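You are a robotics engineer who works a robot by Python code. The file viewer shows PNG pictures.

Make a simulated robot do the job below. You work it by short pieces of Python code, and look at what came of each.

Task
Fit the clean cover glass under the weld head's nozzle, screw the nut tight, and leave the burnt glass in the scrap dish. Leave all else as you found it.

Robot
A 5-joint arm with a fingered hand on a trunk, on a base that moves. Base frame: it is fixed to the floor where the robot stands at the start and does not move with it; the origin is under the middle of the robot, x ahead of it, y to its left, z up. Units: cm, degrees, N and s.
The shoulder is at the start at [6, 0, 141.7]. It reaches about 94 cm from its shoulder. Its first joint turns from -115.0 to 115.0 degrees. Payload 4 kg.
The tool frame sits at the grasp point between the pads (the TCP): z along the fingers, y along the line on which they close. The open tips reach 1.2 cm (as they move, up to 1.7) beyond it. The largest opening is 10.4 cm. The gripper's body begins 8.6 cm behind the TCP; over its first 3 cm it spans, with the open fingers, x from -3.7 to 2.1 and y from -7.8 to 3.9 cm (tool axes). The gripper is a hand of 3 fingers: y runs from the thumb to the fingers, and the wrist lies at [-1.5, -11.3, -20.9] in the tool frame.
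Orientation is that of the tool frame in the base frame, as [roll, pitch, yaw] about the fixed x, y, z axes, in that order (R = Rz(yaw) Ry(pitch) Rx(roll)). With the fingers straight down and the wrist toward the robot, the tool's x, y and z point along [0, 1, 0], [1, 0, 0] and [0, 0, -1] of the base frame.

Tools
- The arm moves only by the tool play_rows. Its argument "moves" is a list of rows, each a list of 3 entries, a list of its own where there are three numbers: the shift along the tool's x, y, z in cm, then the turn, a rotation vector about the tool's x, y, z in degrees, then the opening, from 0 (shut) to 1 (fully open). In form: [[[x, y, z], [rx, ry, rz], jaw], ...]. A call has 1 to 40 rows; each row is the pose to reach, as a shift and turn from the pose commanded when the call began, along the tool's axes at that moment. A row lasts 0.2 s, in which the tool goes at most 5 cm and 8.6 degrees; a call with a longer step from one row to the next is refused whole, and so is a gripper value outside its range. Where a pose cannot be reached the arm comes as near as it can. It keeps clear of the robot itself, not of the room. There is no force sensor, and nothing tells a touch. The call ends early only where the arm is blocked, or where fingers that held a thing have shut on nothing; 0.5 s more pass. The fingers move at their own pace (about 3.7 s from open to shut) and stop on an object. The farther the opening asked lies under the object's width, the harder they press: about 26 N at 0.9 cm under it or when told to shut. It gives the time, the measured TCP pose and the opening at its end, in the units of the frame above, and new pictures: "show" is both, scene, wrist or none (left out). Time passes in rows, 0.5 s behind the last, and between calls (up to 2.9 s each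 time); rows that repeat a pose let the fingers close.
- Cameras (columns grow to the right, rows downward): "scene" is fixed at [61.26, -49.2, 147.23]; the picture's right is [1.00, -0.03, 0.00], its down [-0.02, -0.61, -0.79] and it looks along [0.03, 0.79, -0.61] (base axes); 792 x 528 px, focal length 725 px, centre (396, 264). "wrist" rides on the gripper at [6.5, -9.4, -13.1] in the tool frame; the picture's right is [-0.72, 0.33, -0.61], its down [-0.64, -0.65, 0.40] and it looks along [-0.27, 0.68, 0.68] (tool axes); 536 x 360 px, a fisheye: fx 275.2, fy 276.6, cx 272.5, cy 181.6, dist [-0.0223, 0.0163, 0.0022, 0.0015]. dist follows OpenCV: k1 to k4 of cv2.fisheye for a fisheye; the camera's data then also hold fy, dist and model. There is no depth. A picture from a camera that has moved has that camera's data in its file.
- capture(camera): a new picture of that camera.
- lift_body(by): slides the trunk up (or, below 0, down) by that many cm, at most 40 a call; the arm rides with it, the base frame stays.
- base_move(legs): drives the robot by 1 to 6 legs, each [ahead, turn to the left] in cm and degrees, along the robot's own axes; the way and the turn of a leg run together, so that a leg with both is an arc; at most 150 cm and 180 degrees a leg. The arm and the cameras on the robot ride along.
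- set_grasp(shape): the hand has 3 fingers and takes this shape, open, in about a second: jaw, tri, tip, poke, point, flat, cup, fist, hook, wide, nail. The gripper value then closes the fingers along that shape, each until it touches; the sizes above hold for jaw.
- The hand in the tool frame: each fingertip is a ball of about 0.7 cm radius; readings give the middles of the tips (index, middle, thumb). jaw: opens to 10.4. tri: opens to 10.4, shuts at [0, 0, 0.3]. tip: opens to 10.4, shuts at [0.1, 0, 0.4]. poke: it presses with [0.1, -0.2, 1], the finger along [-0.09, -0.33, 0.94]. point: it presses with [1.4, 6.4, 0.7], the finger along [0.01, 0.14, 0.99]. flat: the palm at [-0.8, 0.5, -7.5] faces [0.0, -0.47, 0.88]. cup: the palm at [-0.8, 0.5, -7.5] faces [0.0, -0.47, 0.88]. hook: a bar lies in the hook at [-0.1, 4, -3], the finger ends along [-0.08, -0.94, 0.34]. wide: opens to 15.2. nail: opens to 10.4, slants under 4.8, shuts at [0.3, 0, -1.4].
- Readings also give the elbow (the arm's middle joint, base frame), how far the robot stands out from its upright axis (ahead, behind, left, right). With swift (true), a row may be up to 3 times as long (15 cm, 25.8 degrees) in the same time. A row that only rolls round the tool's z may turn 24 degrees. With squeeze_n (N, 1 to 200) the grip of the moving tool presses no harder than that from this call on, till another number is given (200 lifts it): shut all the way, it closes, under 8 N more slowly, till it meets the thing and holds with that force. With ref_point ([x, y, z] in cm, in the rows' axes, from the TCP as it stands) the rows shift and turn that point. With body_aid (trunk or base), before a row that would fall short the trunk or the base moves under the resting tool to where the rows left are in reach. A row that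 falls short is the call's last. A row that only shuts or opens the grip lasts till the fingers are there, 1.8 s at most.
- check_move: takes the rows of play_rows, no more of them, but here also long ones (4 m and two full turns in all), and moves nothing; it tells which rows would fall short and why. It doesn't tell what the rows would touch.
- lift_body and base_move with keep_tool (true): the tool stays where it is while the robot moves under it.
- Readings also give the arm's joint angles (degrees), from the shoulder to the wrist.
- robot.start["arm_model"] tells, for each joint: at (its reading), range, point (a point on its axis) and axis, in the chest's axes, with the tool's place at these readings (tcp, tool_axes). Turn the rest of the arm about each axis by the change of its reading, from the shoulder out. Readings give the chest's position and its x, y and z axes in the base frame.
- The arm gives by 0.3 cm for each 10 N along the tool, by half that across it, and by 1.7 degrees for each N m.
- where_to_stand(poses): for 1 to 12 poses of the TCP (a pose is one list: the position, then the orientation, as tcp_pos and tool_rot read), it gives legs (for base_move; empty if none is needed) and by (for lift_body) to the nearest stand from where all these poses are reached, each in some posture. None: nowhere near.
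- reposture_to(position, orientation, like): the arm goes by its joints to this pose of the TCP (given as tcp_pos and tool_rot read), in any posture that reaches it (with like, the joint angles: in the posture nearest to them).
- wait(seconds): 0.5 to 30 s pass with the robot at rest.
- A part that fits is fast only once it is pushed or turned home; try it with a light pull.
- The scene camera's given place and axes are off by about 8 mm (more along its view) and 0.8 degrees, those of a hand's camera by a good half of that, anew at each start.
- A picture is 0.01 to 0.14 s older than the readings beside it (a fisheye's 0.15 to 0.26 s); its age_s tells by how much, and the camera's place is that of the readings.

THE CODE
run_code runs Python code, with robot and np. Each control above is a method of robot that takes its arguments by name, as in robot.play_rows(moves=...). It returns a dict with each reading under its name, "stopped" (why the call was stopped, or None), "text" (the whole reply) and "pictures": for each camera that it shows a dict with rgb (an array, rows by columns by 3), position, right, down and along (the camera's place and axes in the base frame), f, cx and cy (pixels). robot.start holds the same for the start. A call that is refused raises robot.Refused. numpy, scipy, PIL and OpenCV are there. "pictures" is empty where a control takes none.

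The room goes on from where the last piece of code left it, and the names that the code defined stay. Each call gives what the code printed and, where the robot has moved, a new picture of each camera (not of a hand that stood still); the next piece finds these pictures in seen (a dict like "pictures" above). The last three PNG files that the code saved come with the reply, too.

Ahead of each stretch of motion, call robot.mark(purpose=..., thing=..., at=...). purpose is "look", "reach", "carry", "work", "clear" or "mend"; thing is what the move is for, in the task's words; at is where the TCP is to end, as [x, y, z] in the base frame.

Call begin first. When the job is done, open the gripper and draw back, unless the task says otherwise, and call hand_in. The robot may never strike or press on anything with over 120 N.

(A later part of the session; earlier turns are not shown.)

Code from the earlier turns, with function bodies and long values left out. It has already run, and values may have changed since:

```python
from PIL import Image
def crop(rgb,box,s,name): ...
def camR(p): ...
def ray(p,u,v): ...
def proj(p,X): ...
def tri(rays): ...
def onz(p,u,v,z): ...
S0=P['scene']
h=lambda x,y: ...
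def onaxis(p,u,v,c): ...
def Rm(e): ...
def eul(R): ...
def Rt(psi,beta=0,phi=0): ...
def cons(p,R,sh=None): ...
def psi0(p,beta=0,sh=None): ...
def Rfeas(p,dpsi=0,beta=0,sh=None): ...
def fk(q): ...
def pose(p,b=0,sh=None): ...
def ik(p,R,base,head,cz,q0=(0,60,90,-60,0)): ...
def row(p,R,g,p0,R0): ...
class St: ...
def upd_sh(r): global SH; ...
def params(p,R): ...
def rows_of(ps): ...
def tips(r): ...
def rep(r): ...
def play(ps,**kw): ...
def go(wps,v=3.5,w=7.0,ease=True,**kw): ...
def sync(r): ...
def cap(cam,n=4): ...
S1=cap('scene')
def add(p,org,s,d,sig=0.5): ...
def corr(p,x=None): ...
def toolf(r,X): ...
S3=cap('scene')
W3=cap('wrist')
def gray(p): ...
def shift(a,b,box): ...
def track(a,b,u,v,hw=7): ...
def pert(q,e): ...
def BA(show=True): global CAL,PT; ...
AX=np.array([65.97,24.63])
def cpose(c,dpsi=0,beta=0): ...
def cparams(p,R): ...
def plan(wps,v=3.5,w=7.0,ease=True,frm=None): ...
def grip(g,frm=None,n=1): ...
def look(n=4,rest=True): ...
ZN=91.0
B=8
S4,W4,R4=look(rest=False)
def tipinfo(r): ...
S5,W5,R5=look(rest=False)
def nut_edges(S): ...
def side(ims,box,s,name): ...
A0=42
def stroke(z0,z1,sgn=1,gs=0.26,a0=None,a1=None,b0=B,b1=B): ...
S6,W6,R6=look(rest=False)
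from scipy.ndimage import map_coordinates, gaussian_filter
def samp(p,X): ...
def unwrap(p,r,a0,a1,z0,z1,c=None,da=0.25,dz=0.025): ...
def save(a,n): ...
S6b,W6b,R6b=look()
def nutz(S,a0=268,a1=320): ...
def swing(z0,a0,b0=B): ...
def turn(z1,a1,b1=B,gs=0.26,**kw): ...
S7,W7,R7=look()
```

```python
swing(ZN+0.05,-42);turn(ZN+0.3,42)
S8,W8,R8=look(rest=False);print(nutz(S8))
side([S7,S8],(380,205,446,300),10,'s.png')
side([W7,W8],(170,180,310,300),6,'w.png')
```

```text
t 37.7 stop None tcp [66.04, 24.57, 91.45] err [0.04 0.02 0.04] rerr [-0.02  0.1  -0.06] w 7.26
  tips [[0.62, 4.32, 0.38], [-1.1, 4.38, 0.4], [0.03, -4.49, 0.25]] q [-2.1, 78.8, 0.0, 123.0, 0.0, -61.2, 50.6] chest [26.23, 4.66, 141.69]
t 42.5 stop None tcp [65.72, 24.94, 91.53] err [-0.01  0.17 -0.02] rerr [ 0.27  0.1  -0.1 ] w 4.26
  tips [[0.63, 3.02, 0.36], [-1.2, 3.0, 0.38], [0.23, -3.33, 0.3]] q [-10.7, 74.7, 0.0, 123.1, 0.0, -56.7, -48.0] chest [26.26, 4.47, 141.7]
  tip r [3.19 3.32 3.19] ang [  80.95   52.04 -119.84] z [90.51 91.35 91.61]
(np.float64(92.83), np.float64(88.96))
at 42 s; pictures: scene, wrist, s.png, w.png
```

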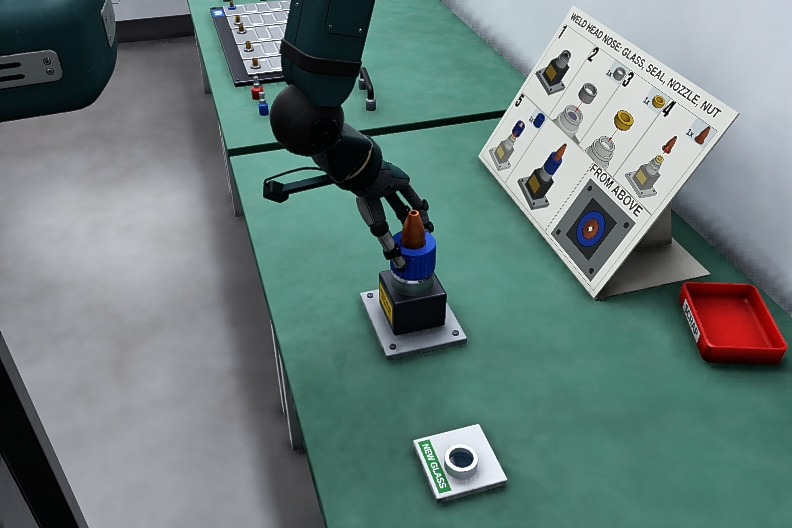

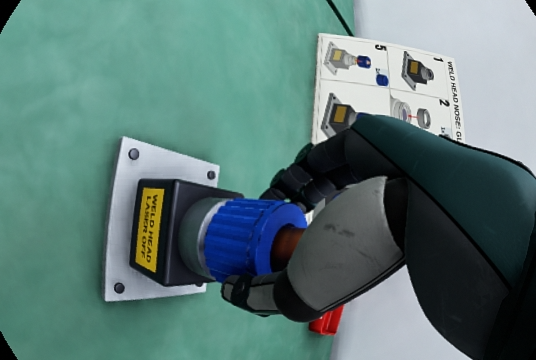

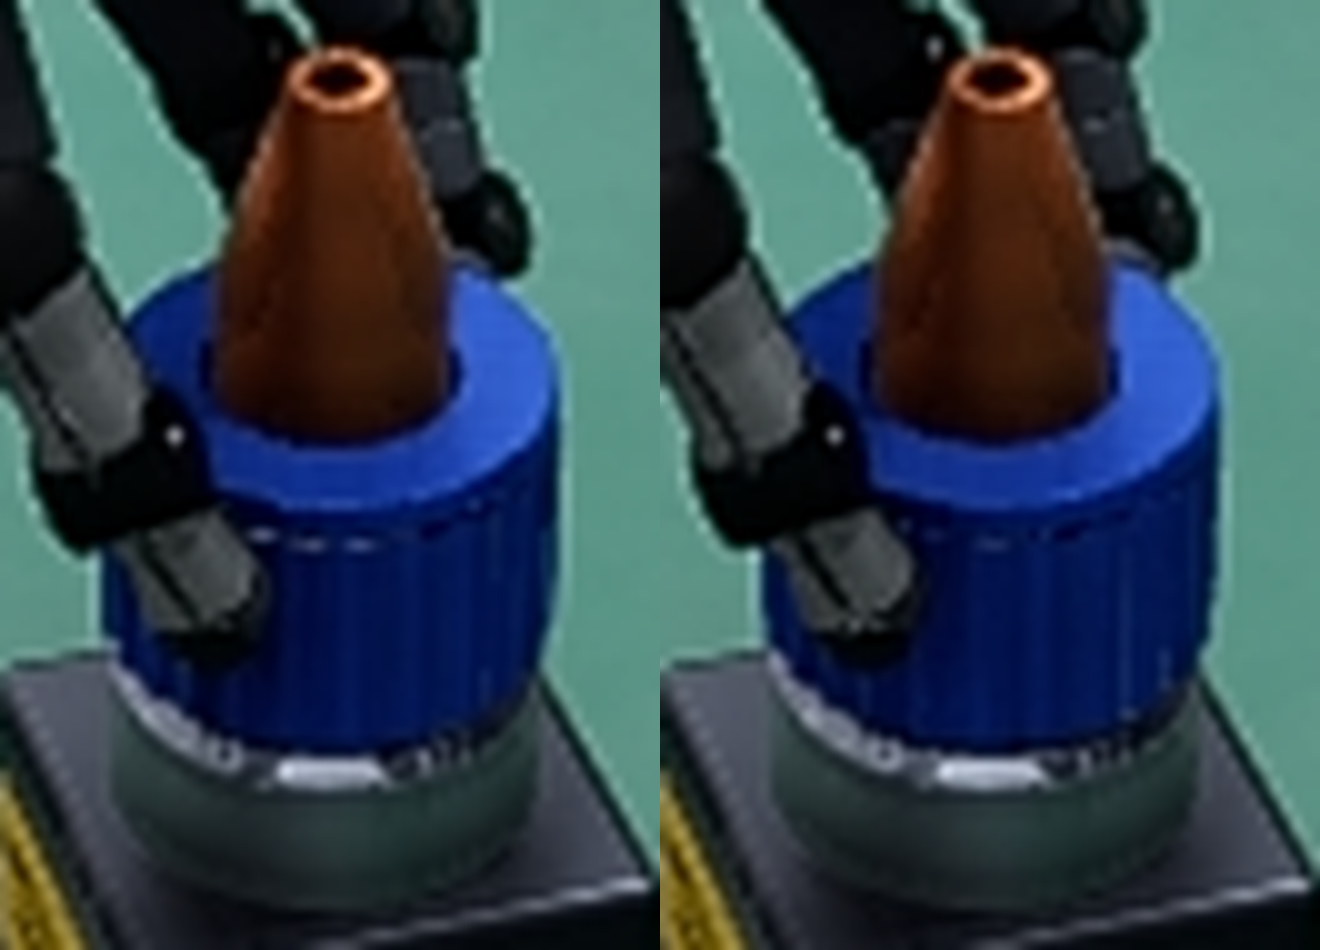

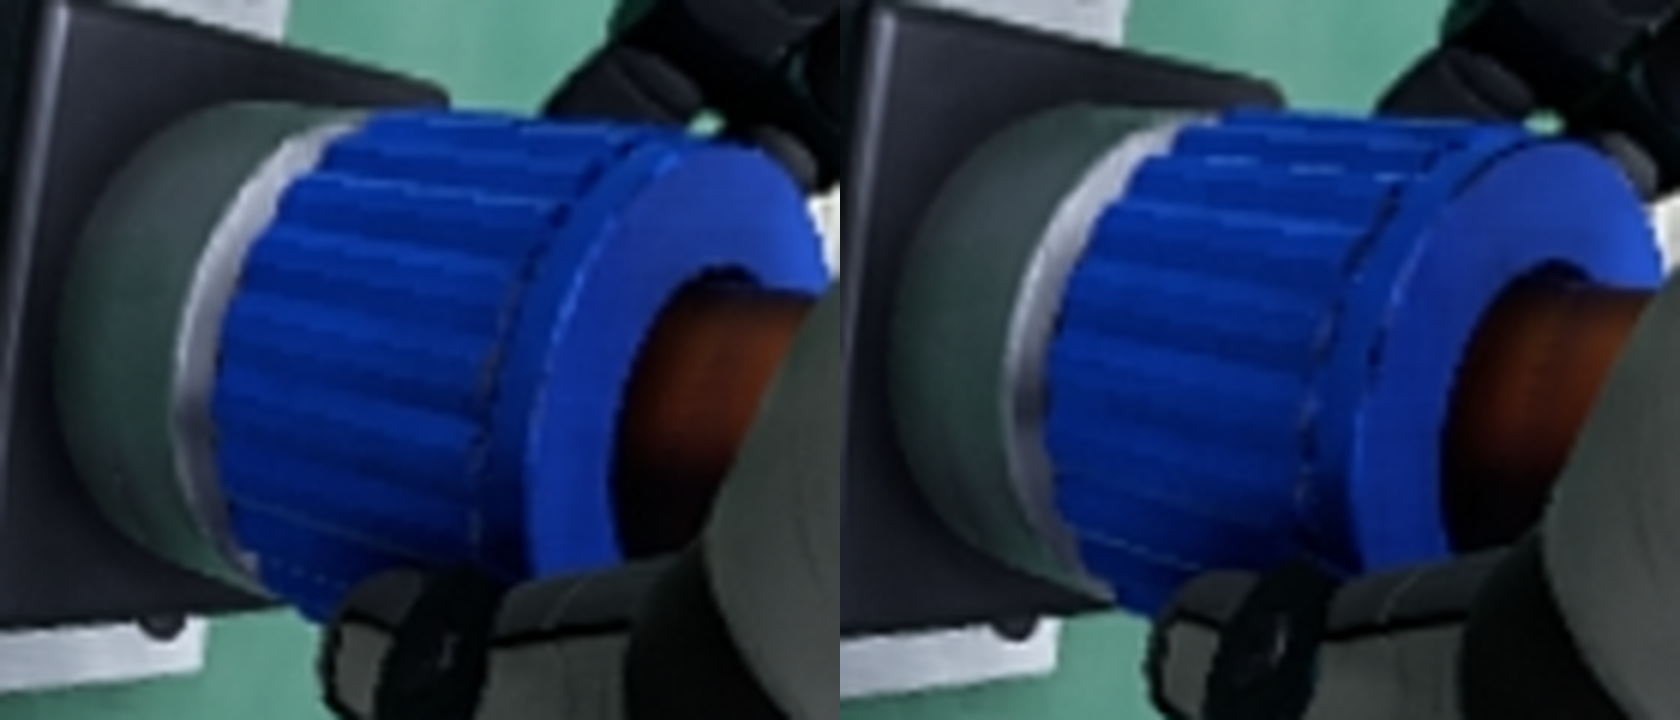

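```python
swing(ZN+0.1,-42);turn(ZN+0.4,42)
S9,W9,R9=look(rest=False);print(nutz(S9))
side([S8,S9],(380,205,446,300),10,'s.png')
side([W8,W9],(170,180,310,300),6,'w.png')
```

```text
t 47.0 stop None tcp [66.12, 24.61, 91.49] err [0.12 0.06 0.03] rerr [ 0.01  0.18 -0.21] w 7.17
  tips [[0.64, 4.31, 0.38], [-1.03, 4.3, 0.39], [0.01, -4.48, 0.28]] q [-2.0, 78.7, 0.0, 123.1, 0.0, -61.3, 50.6] chest [26.23, 4.52, 141.71]
t 51.8 stop None tcp [65.92, 24.96, 91.69] err [0.19 0.19 0.04] rerr [ 0.52  0.01 -0.16] w 4.29
  tips [[0.61, 3.08, 0.42], [-1.21, 3.01, 0.34], [0.1, -3.31, 0.37]] q [-10.5, 74.6, 0.0, 123.2, 0.0, -56.7, -48.0] chest [26.35, 4.56, 141.78]
  tip r [3.29 3.47 3.05] ang [  76.51   49.81 -114.11] z [90.64 91.56 91.75]
(np.float64(92.88), np.float64(88.96))
at 52 s; pictures: scene, wrist, s.png, w.png
```

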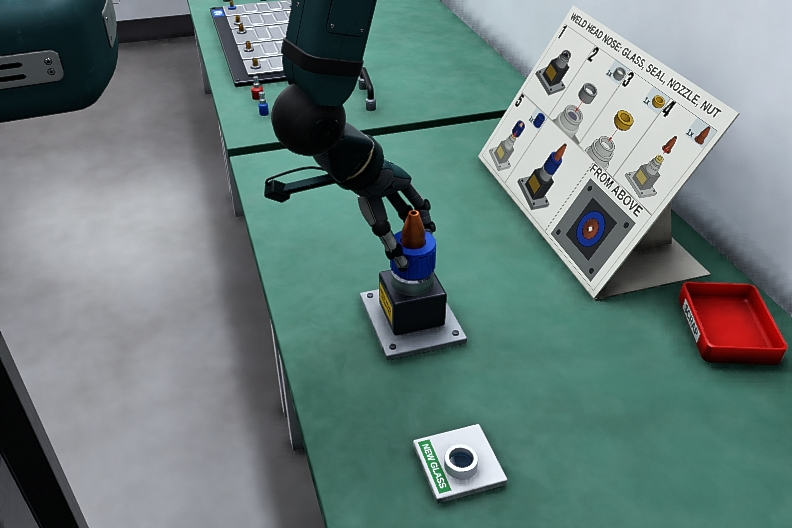

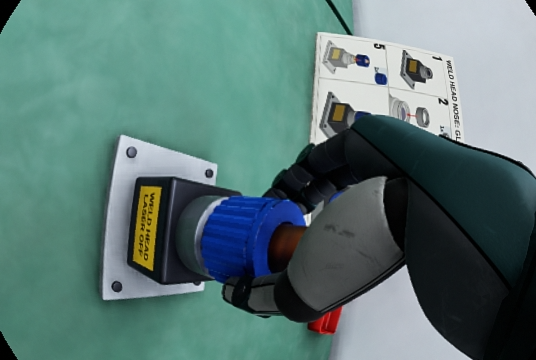

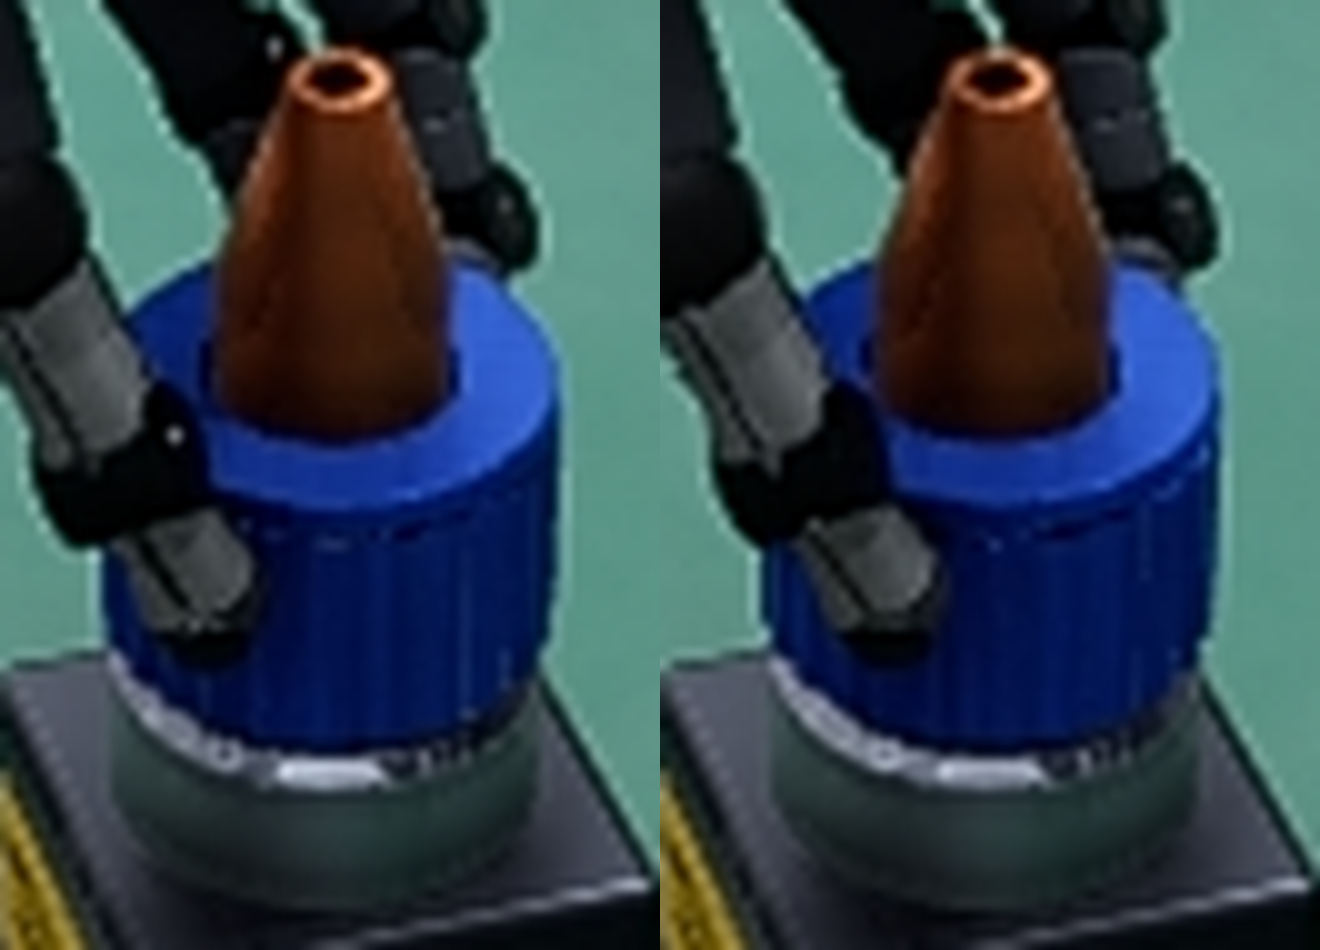

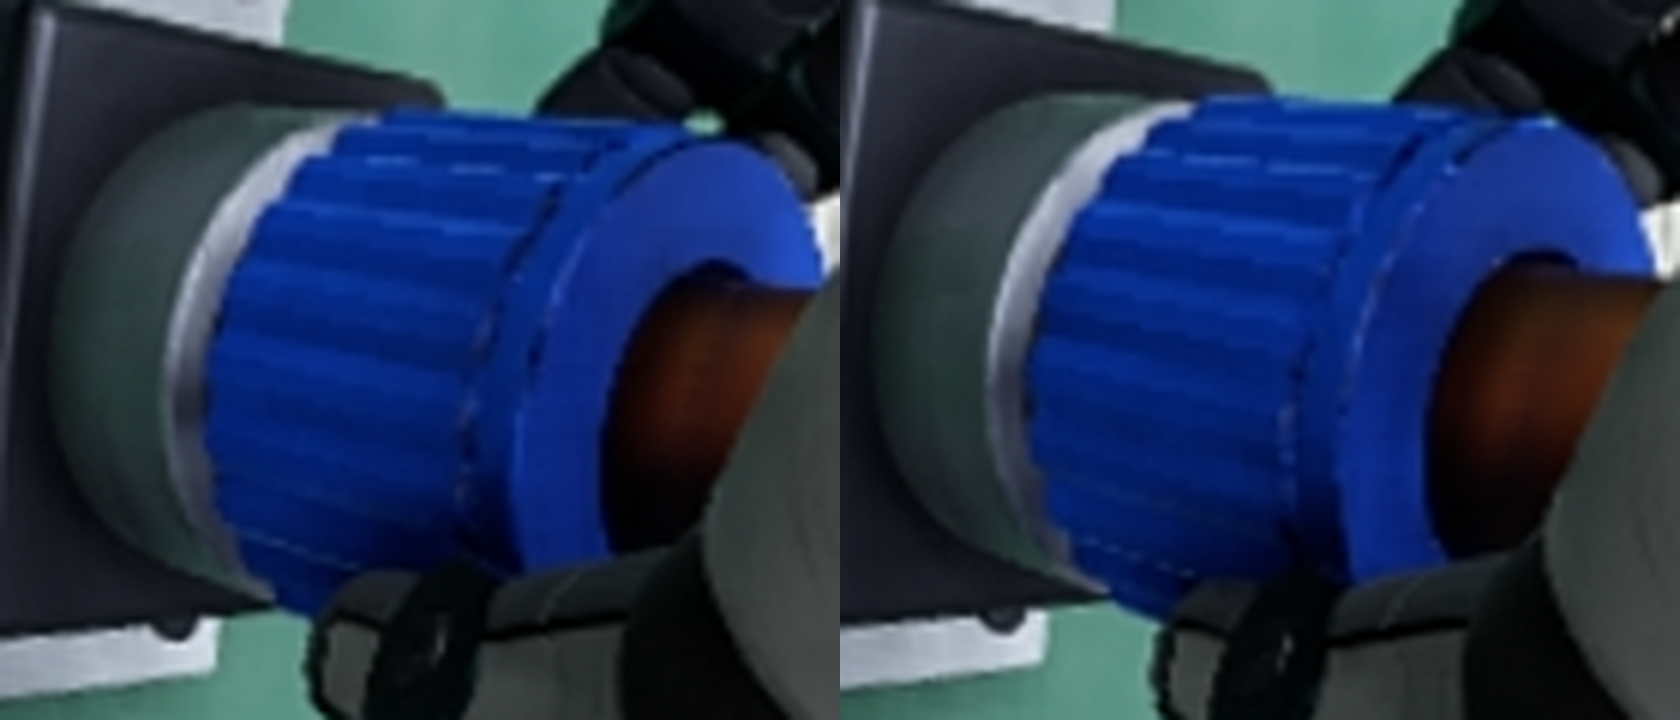

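```python
swing(ZN+0.12,-42);turn(ZN+0.42,42)
S10,W10,R10=look(rest=False);print(nutz(S10))
side([S9,S10],(380,205,446,300),10,'s.png')
side([W9,W10],(170,180,310,300),6,'w.png')
```

```text
t 56.3 stop None tcp [66.2, 24.57, 91.53] err [0.2  0.02 0.05] rerr [-0.02  0.1  -0.16] w 7.38
  tips [[0.6, 4.37, 0.37], [-1.13, 4.38, 0.36], [-0.05, -4.47, 0.28]] q [-2.0, 78.8, 0.0, 123.1, 0.0, -61.3, 50.7] chest [26.12, 4.64, 141.73]
t 61.1 stop None tcp [65.68, 25.03, 91.63] err [-0.05  0.26 -0.04] rerr [ 0.49 -0.08 -0.06] w 4.34
  tips [[0.75, 2.96, 0.41], [-1.11, 2.99, 0.35], [0.14, -3.38, 0.3]] q [-10.7, 74.8, 0.0, 123.2, 0.0, -56.9, -47.9] chest [26.14, 4.59, 141.72]
  tip r [3.23 3.33 3.16] ang [  83.62   55.07 -119.71] z [90.53 91.45 91.74]
(np.float64(92.91), np.float64(88.96))
at 61 s; pictures: scene, wrist, s.png, w.png
```

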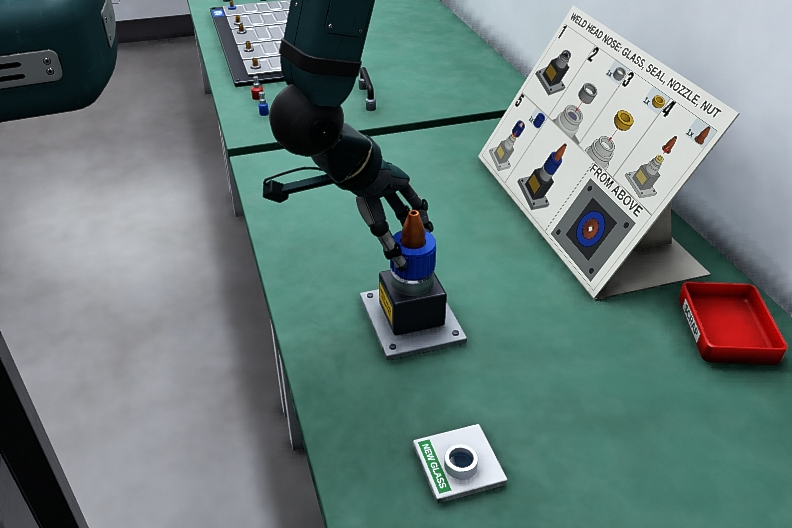

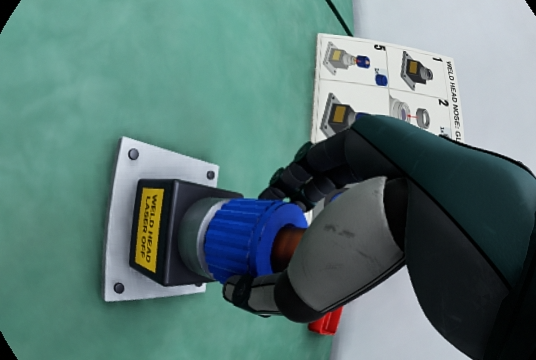

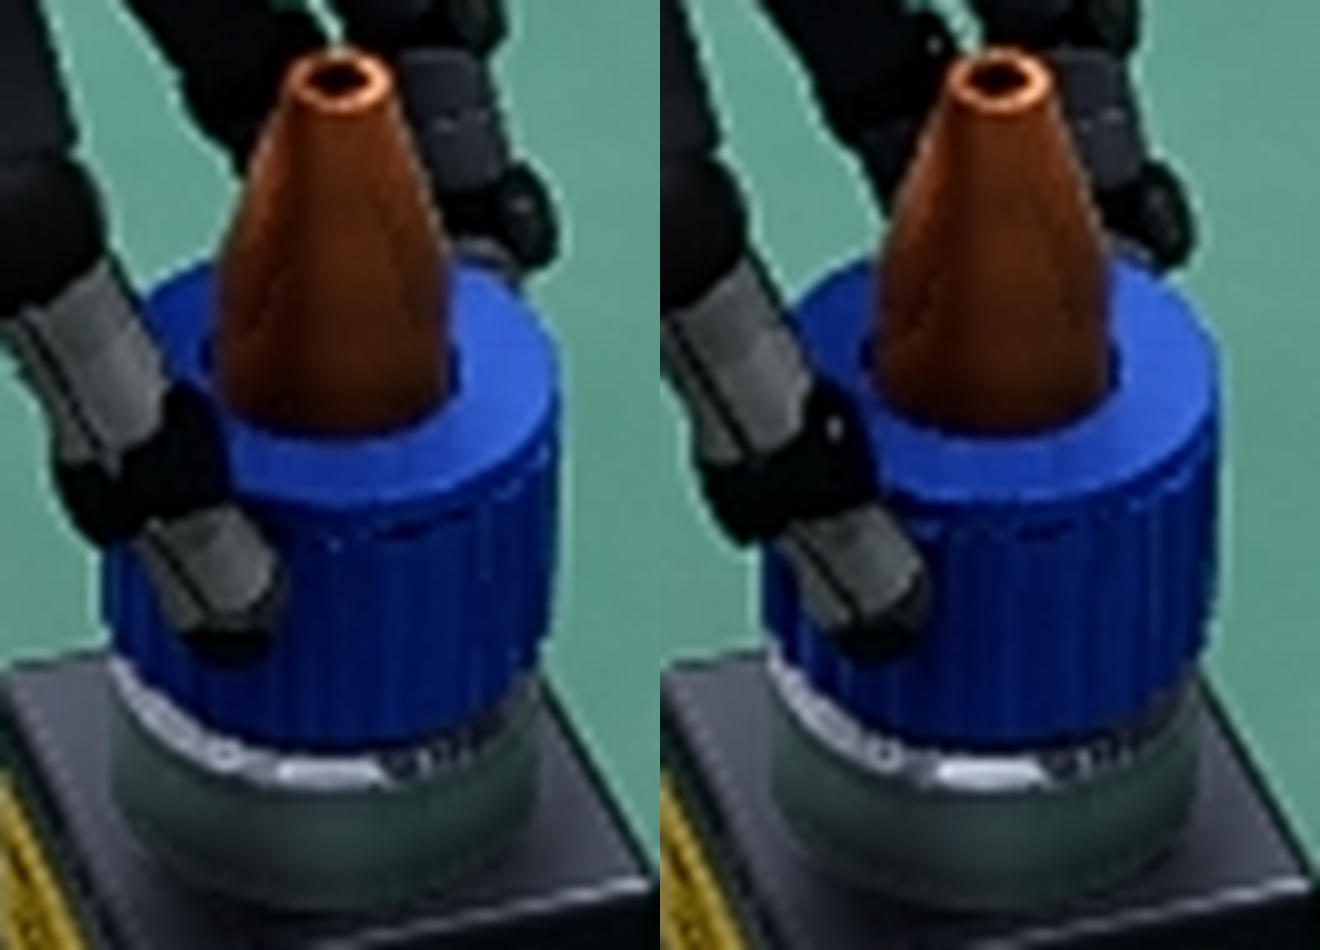

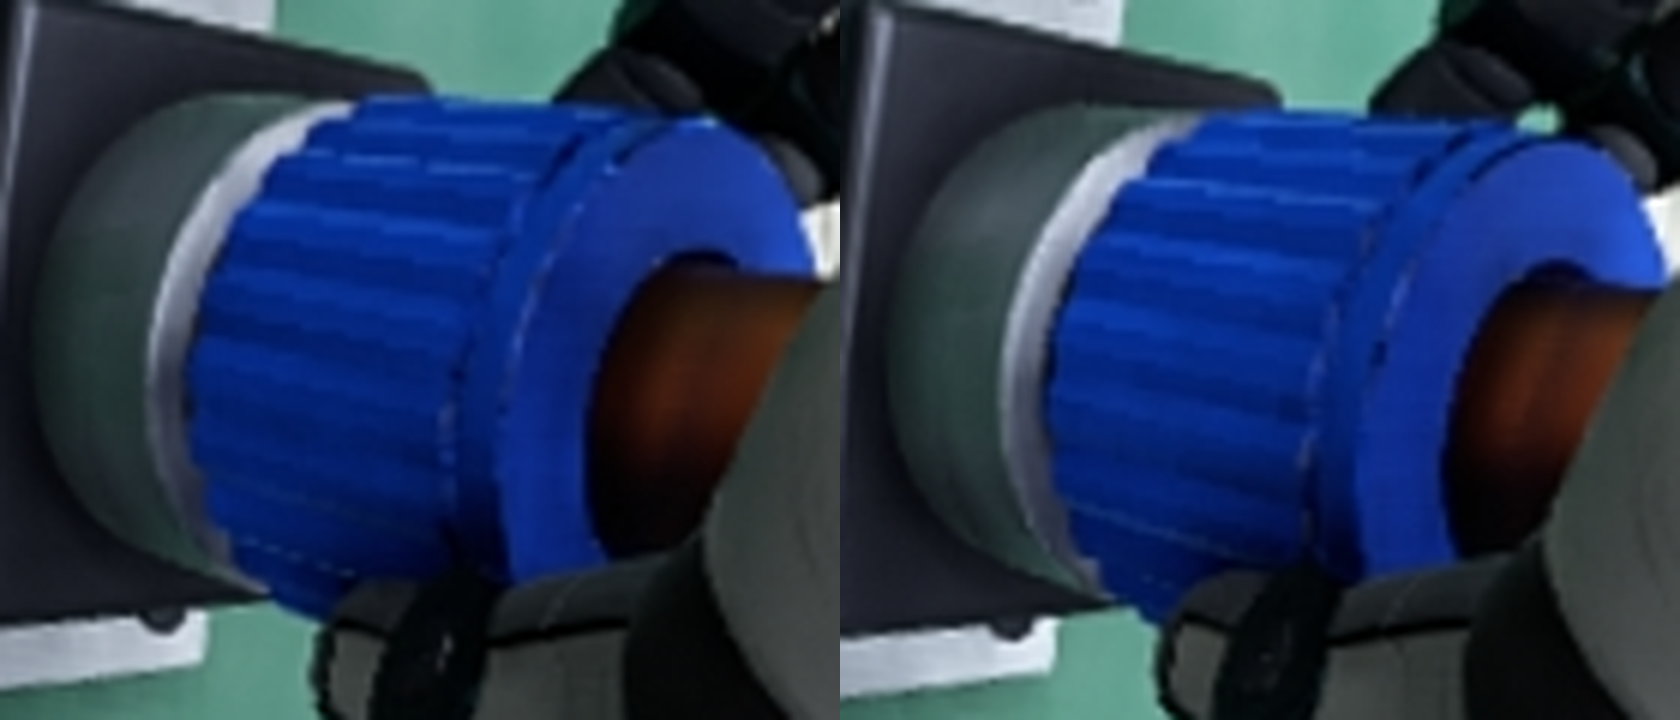

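```python
swing(ZN+0.15,-42);turn(ZN+0.45,42)
S11,W11,R11=look(rest=False);print(nutz(S11))
side([S10,S11],(380,205,446,300),8,'s.png')
side([W10,W11],(170,180,310,300),5,'w.png')
```

```text
t 65.5 stop None tcp [66.08, 24.68, 91.55] err [0.08 0.13 0.04] rerr [ 0.07  0.07 -0.26] w 7.29
  tips [[0.58, 4.4, 0.39], [-1.09, 4.4, 0.47], [-0.01, -4.51, 0.25]] q [-2.0, 78.7, 0.0, 123.2, 0.0, -61.6, 50.7] chest [26.12, 4.64, 141.73]
t 70.4 stop None tcp [65.7, 24.9, 91.74] err [-0.03  0.13  0.04] rerr [ 0.44  0.04 -0.21] w 4.27
  tips [[0.52, 3.05, 0.38], [-1.19, 3.03, 0.39], [0.06, -3.28, 0.33]] q [-10.7, 74.5, 0.0, 123.3, 0.0, -56.6, -47.8] chest [26.15, 4.59, 141.73]
  tip r [3.16 3.3  3.16] ang [  79.06   51.98 -117.08] z [90.76 91.55 91.86]
(np.float64(92.94), np.float64(88.96))
at 70 s; pictures: scene, wrist, s.png, w.png
```

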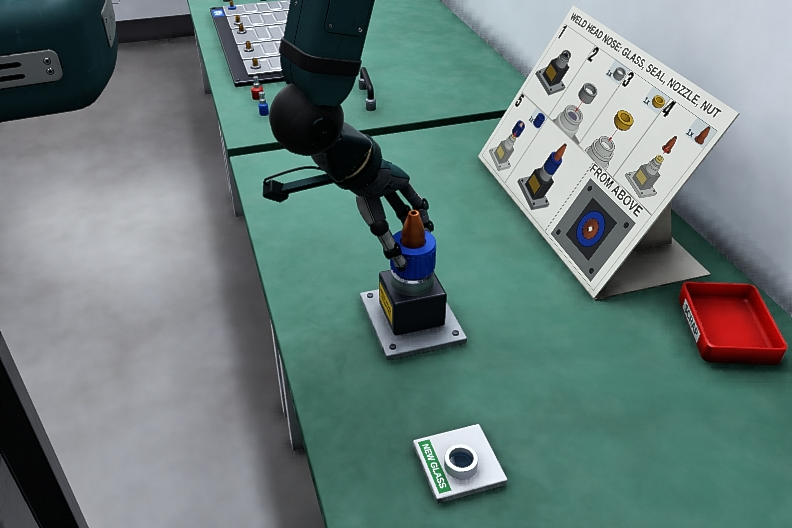

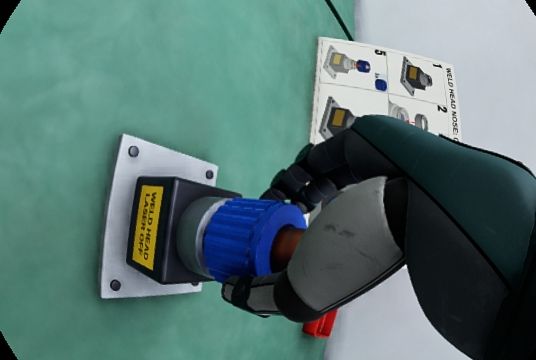

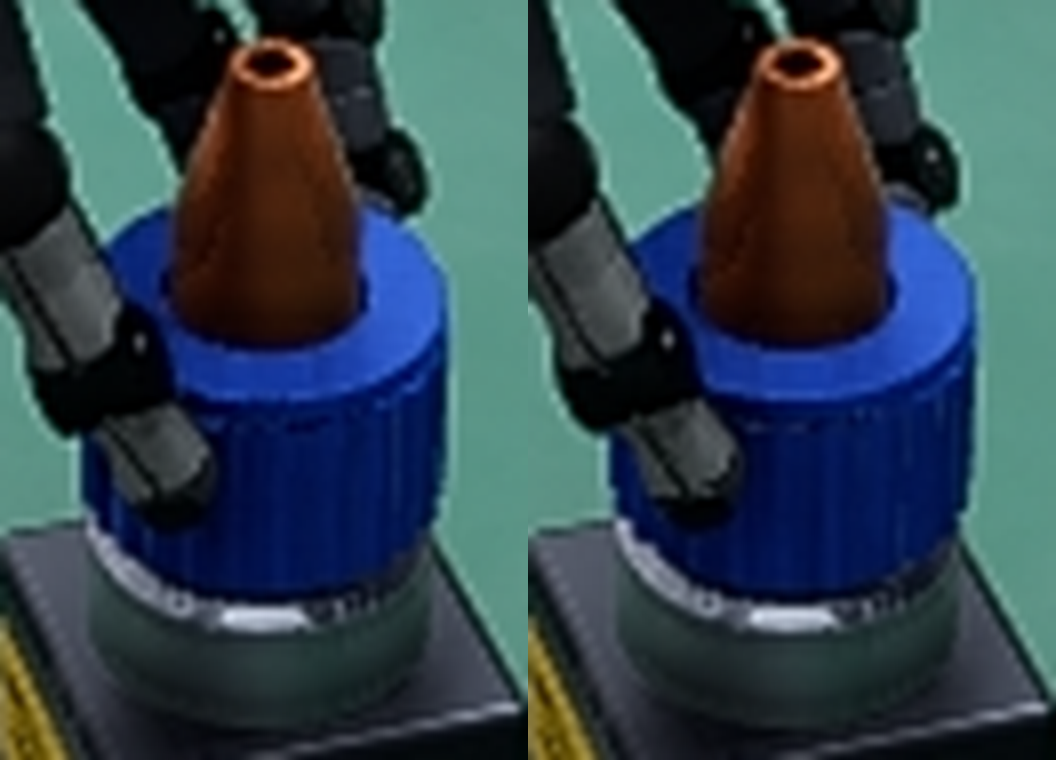

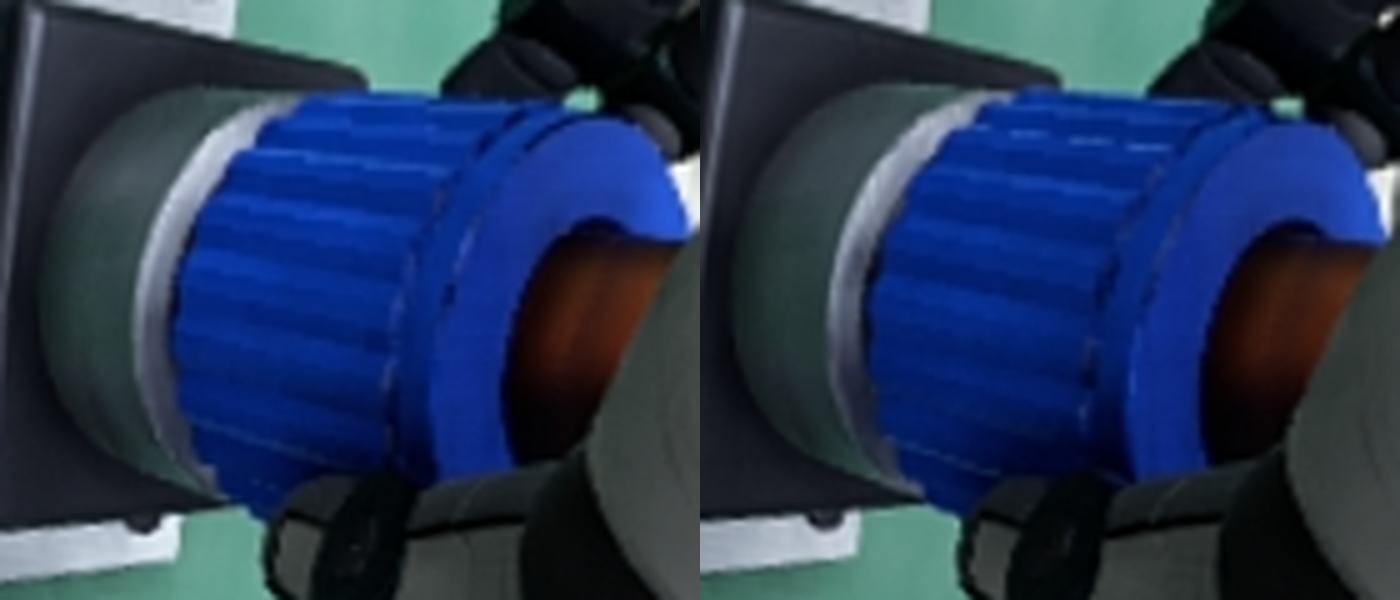

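```python
zprev=nutz(S11)[0];NS=7;Sp,Wp=S11,W11
for i in range(3):
    dz=zprev-92.75
    swing(ZN+dz,-42);turn(ZN+dz+0.3,42);NS+=1
    S,W,R=look(rest=False);z=nutz(S)[0];e=nut_edges(S);print('STROKE',NS,z,e)
    side([Sp,S],(380,205,446,300),8,'s.png');side([Wp,W],(170,180,310,300),5,'w.png');Sp,Wp=S,W
    odd=not(0.015<z-zprev<0.058) or abs(e[2]-435.6)>0.4; zprev=z
    if odd: break
```

```text
t 75.0 stop None tcp [65.95, 24.73, 91.56] err [-0.05  0.18  0.01] rerr [-0.08  0.5  -0.16] w 7.32
  tips [[0.59, 4.46, 0.43], [-1.03, 4.38, 0.43], [0.0, -4.47, 0.32]] q [-2.0, 78.5, 0.0, 123.2, 0.0, -60.9, 50.5] chest [26.13, 4.63, 141.73]
t 79.9 stop None tcp [65.84, 24.85, 91.77] err [0.11 0.08 0.03] rerr [ 0.34  0.29 -0.2 ] w 4.26
  tips [[0.55, 3.13, 0.45], [-0.96, 2.99, 0.4], [0.15, -3.38, 0.3]] q [-10.6, 74.3, 0.0, 123.1, 0.0, -56.1, -48.0] chest [26.3, 4.51, 141.76]
  tip r [3.2  3.24 3.25] ang [  76.15   52.63 -115.97] z [90.7  91.46 91.9 ]
STROKE 8 92.97 [231.99 279.81 435.69]
t 84.7 stop None tcp [66.08, 24.56, 91.63] err [0.08 0.01 0.05] rerr [ 0.07  0.07 -0.16] w 7.31
  tips [[0.54, 4.41, 0.35], [-1.08, 4.35, 0.45], [0.02, -4.53, 0.33]] q [-2.0, 78.7, 0.0, 123.2, 0.0, -61.5, 50.6] chest [26.22, 4.72, 141.73]
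t 89.5 stop None tcp [65.71, 24.97, 91.72] err [-0.02  0.2  -0.05] rerr [ 0.34  0.29 -0.1 ] w 4.29
  tips [[0.46, 3.11, 0.5], [-1.08, 3.12, 0.57], [-0.01, -3.18, 0.34]] q [-10.7, 74.5, 0.0, 123.3, 0.0, -56.4, -47.8] chest [26.26, 4.51, 141.73]
  tip r [3.25 3.41 2.98] ang [  77.23   53.17 -116.28] z [90.65 91.3  91.86]
STROKE 9 92.99 [231.98 279.52 435.61]
t 93.9 stop None tcp [66.07, 24.7, 91.69] err [0.07 0.15 0.09] rerr [-0.02  0.38 -0.01] w 7.0
  tips [[0.62, 4.42, 0.34], [-1.09, 4.38, 0.42], [-0.01, -4.44, 0.32]] q [-2.0, 78.4, 0.0, 123.3, 0.0, -61.0, 50.5] chest [26.23, 4.56, 141.74]
t 98.8 stop None tcp [65.7, 25.06, 91.84] err [-0.03  0.29  0.05] rerr [ 0.17  0.34 -0.3 ] w 4.32
  tips [[0.62, 2.99, 0.37], [-1.15, 2.99, 0.42], [0.2, -3.29, 0.29]] q [-10.6, 74.3, 0.0, 123.4, 0.0, -56.2, -47.9] chest [26.26, 4.52, 141.73]
  tip r [3.27 3.37 3.05] ang [  81.42   53.72 -121.19] z [90.81 91.59 91.95]
STROKE 10 93.05 [232.09 279.23 435.3 ]
at 99 s; pictures: scene, wrist, s.png, w.png
```

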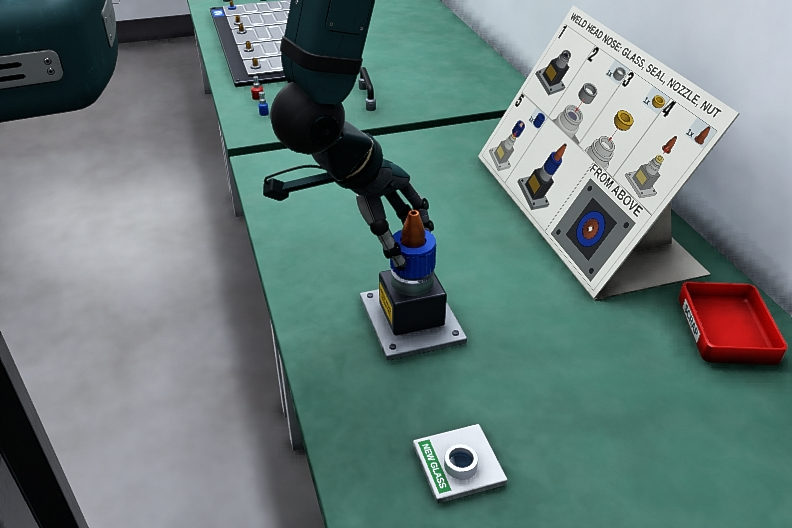

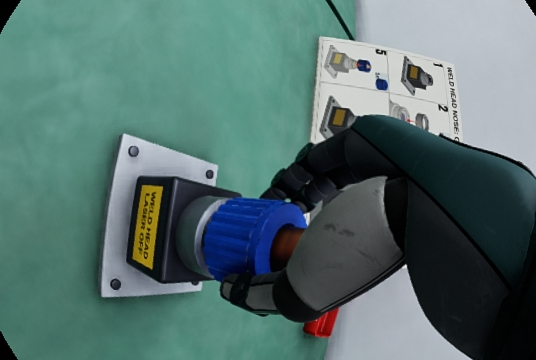

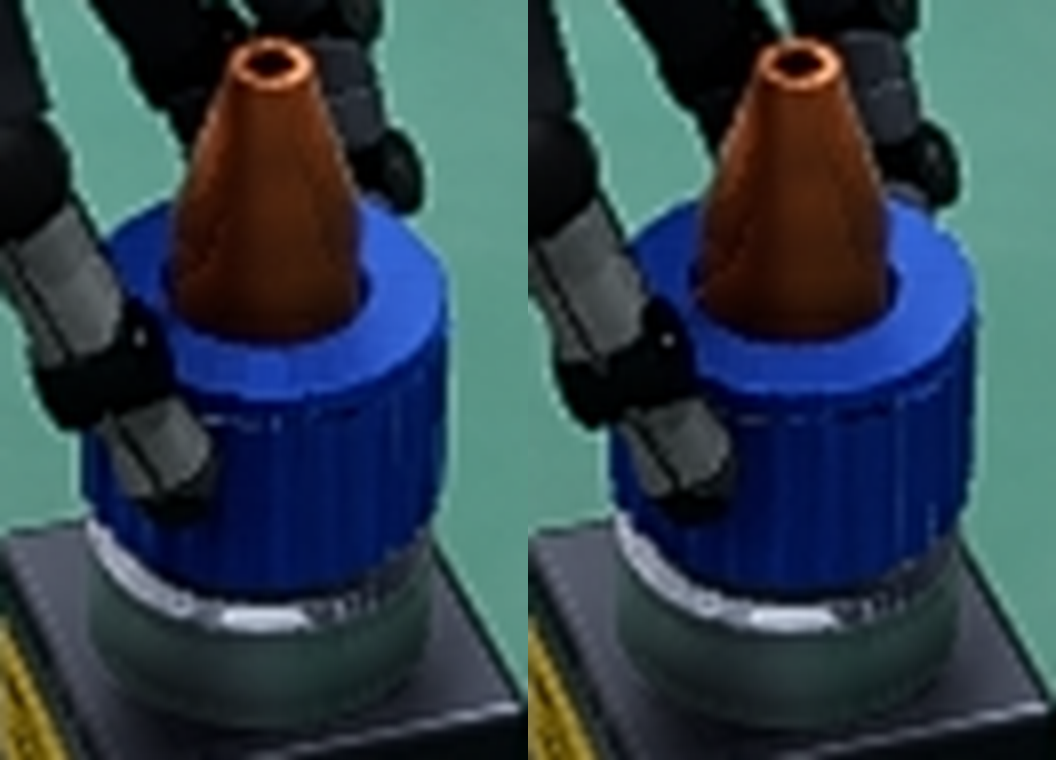

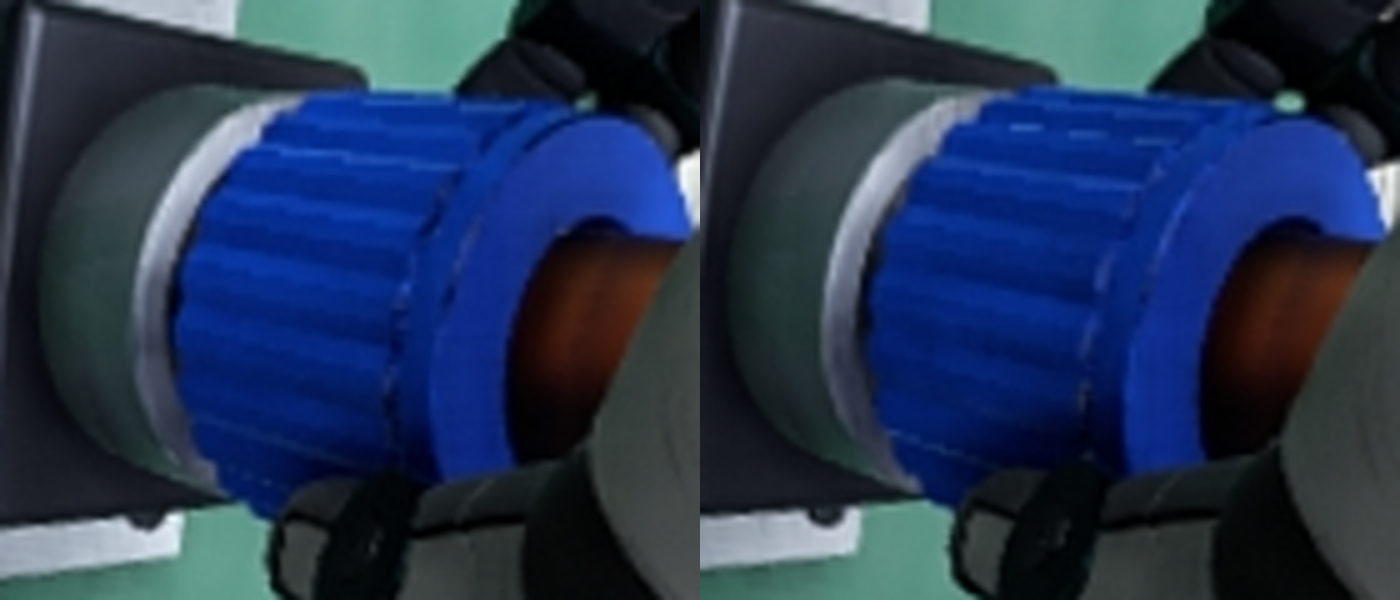

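```python
for i in range(2):
    dz=zprev-92.75
    swing(ZN+dz,-42);turn(ZN+dz+0.35,42);NS+=1
    S,W,R=look(rest=False);z=nutz(S)[0];e=nut_edges(S);print('STROKE',NS,z,e)
    side([Sp,S],(380,205,446,300),8,'s.png');side([Wp,W],(170,180,310,300),5,'w.png');Sp,Wp=S,W
    odd=abs(z-(92.71+0.033*NS))>0.025 or abs(e[2]-435.6)>0.4; zprev=z
    if odd: break
```

```text
t 103.5 stop None tcp [65.97, 24.59, 91.58] err [-0.03  0.04 -0.08] rerr [ 0.17  0.03 -0.06] w 7.25
  tips [[0.66, 4.46, 0.46], [-1.06, 4.38, 0.34], [0.03, -4.47, 0.27]] q [-2.0, 78.7, 0.0, 123.4, 0.0, -61.8, 50.7] chest [26.23, 4.56, 141.74]
t 108.3 stop None tcp [65.92, 24.87, 91.91] err [0.19 0.1  0.01] rerr [ 0.27  0.1  -0.2 ] w 4.35
  tips [[0.48, 3.08, 0.44], [-1.24, 3.0, 0.46], [0.08, -3.28, 0.27]] q [-10.6, 74.2, 0.0, 123.3, 0.0, -56.3, -47.9] chest [26.37, 4.57, 141.69]
  tip r [3.19 3.41 3.09] ang [  73.88   47.35 -114.04] z [90.88 91.68 92.08]
STROKE 11 93.07 [231.88 279.07 435.34]
t 112.7 stop None tcp [66.24, 24.55, 91.75] err [0.24 0.   0.07] rerr [-0.05  0.3   0.04] w 7.28
  tips [[0.59, 4.38, 0.42], [-1.08, 4.37, 0.41], [-0.05, -4.54, 0.36]] q [-2.0, 78.3, 0.0, 123.4, 0.0, -61.0, 50.5] chest [26.12, 4.61, 141.72]
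t 117.5 stop None tcp [65.68, 24.96, 91.96] err [-0.05  0.19  0.04] rerr [0.36 0.07 0.04] w 4.29
  tips [[0.64, 2.96, 0.38], [-1.2, 3.02, 0.45], [0.11, -3.29, 0.31]] q [-10.7, 74.2, 0.0, 123.6, 0.0, -56.6, -47.9] chest [26.32, 4.61, 141.76]
  tip r [3.14 3.33 3.13] ang [  82.11   52.45 -118.6 ] z [90.93 91.72 92.08]
STROKE 12 93.12 [231.83 278.87 435.53]
at 117 s; pictures: scene, wrist, s.png, w.png
```

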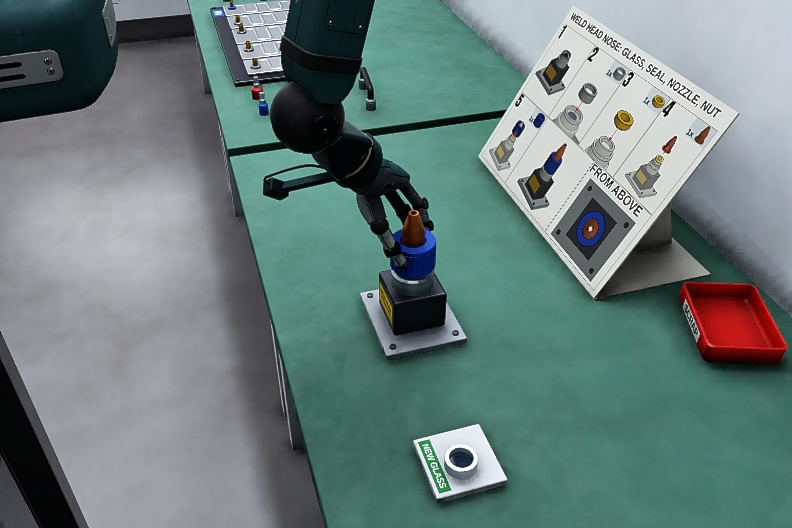

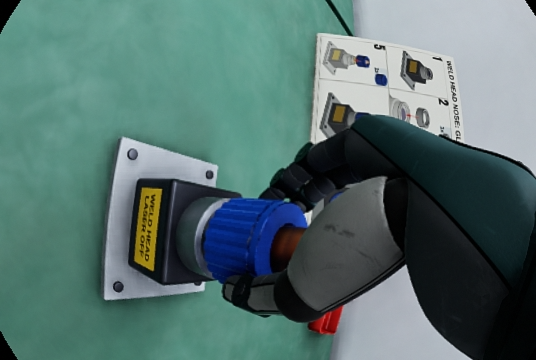

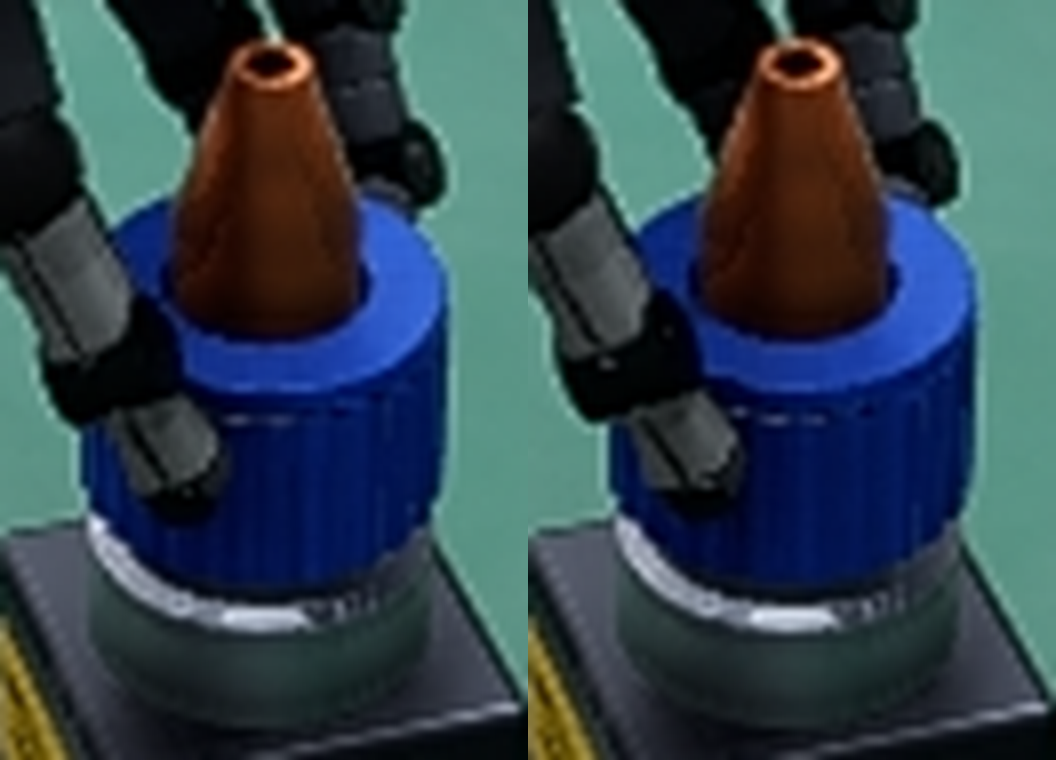

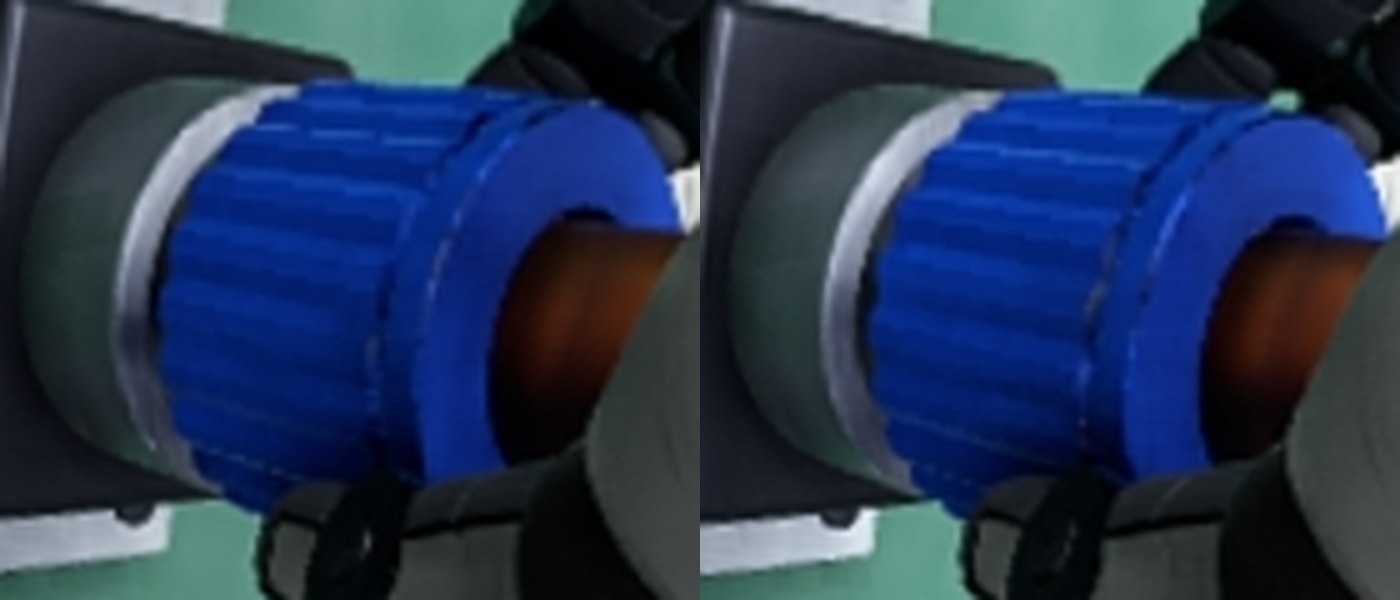

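```python
for i in range(3):
    dz=zprev-92.75
    swing(ZN+dz,-42);turn(ZN+dz+0.35,42);NS+=1
    S,W,R=look(rest=False);z=nutz(S)[0];e=nut_edges(S);print('STROKE',NS,z,e)
    side([Sp,S],(380,205,446,300),8,'s.png');side([Wp,W],(170,180,310,300),5,'w.png');Sp,Wp=S,W
    odd=abs(z-(92.71+0.0335*NS))>0.025 or abs(e[2]-435.5)>0.4; zprev=z
    if odd: break
```

```text
t 121.9 stop None tcp [66.05, 24.62, 91.87] err [0.05 0.07 0.14] rerr [-0.05  0.3  -0.06] w 7.38
  tips [[0.62, 4.43, 0.42], [-1.27, 4.42, 0.44], [0.03, -4.48, 0.33]] q [-2.0, 78.3, 0.0, 123.5, 0.0, -61.0, 50.5] chest [26.14, 4.59, 141.72]
t 126.7 stop None tcp [65.73, 24.94, 91.97] err [-0.    0.17  0.  ] rerr [ 0.33 -0.03 -0.06] w 4.31
  tips [[0.44, 2.99, 0.35], [-1.12, 3.02, 0.41], [0.14, -3.3, 0.29]] q [-10.7, 74.2, 0.0, 123.6, 0.0, -56.6, -48.0] chest [26.17, 4.56, 141.72]
  tip r [3.14 3.32 3.14] ang [  77.95   52.93 -118.37] z [91.06 91.73 92.09]
STROKE 13 93.15 [231.83 278.7  435.6 ]
t 131.2 stop None tcp [65.95, 24.66, 91.78] err [-0.05  0.11  0.02] rerr [-0.08  0.22 -0.11] w 7.27
  tips [[0.62, 4.34, 0.35], [-1.14, 4.37, 0.36], [0.01, -4.47, 0.25]] q [-2.0, 78.2, 0.0, 123.5, 0.0, -61.1, 50.6] chest [26.14, 4.59, 141.72]
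t 135.9 stop None tcp [65.58, 24.99, 92.11] err [-0.15  0.22  0.11] rerr [ 0.19  0.12 -0.25] w 4.32
  tips [[0.59, 3.11, 0.47], [-1.12, 3.05, 0.44], [0.0, -3.17, 0.39]] q [-10.7, 73.7, 0.0, 123.9, 0.0, -56.1, -47.9] chest [26.1, 4.62, 141.72]
  tip r [3.27 3.3  3.02] ang [  81.58   55.23 -118.55] z [91.   91.83 92.2 ]
STROKE 14 92.96 [225.06 321.38 433.08]
at 137 s; pictures: scene, wrist, s.png, w.png
```

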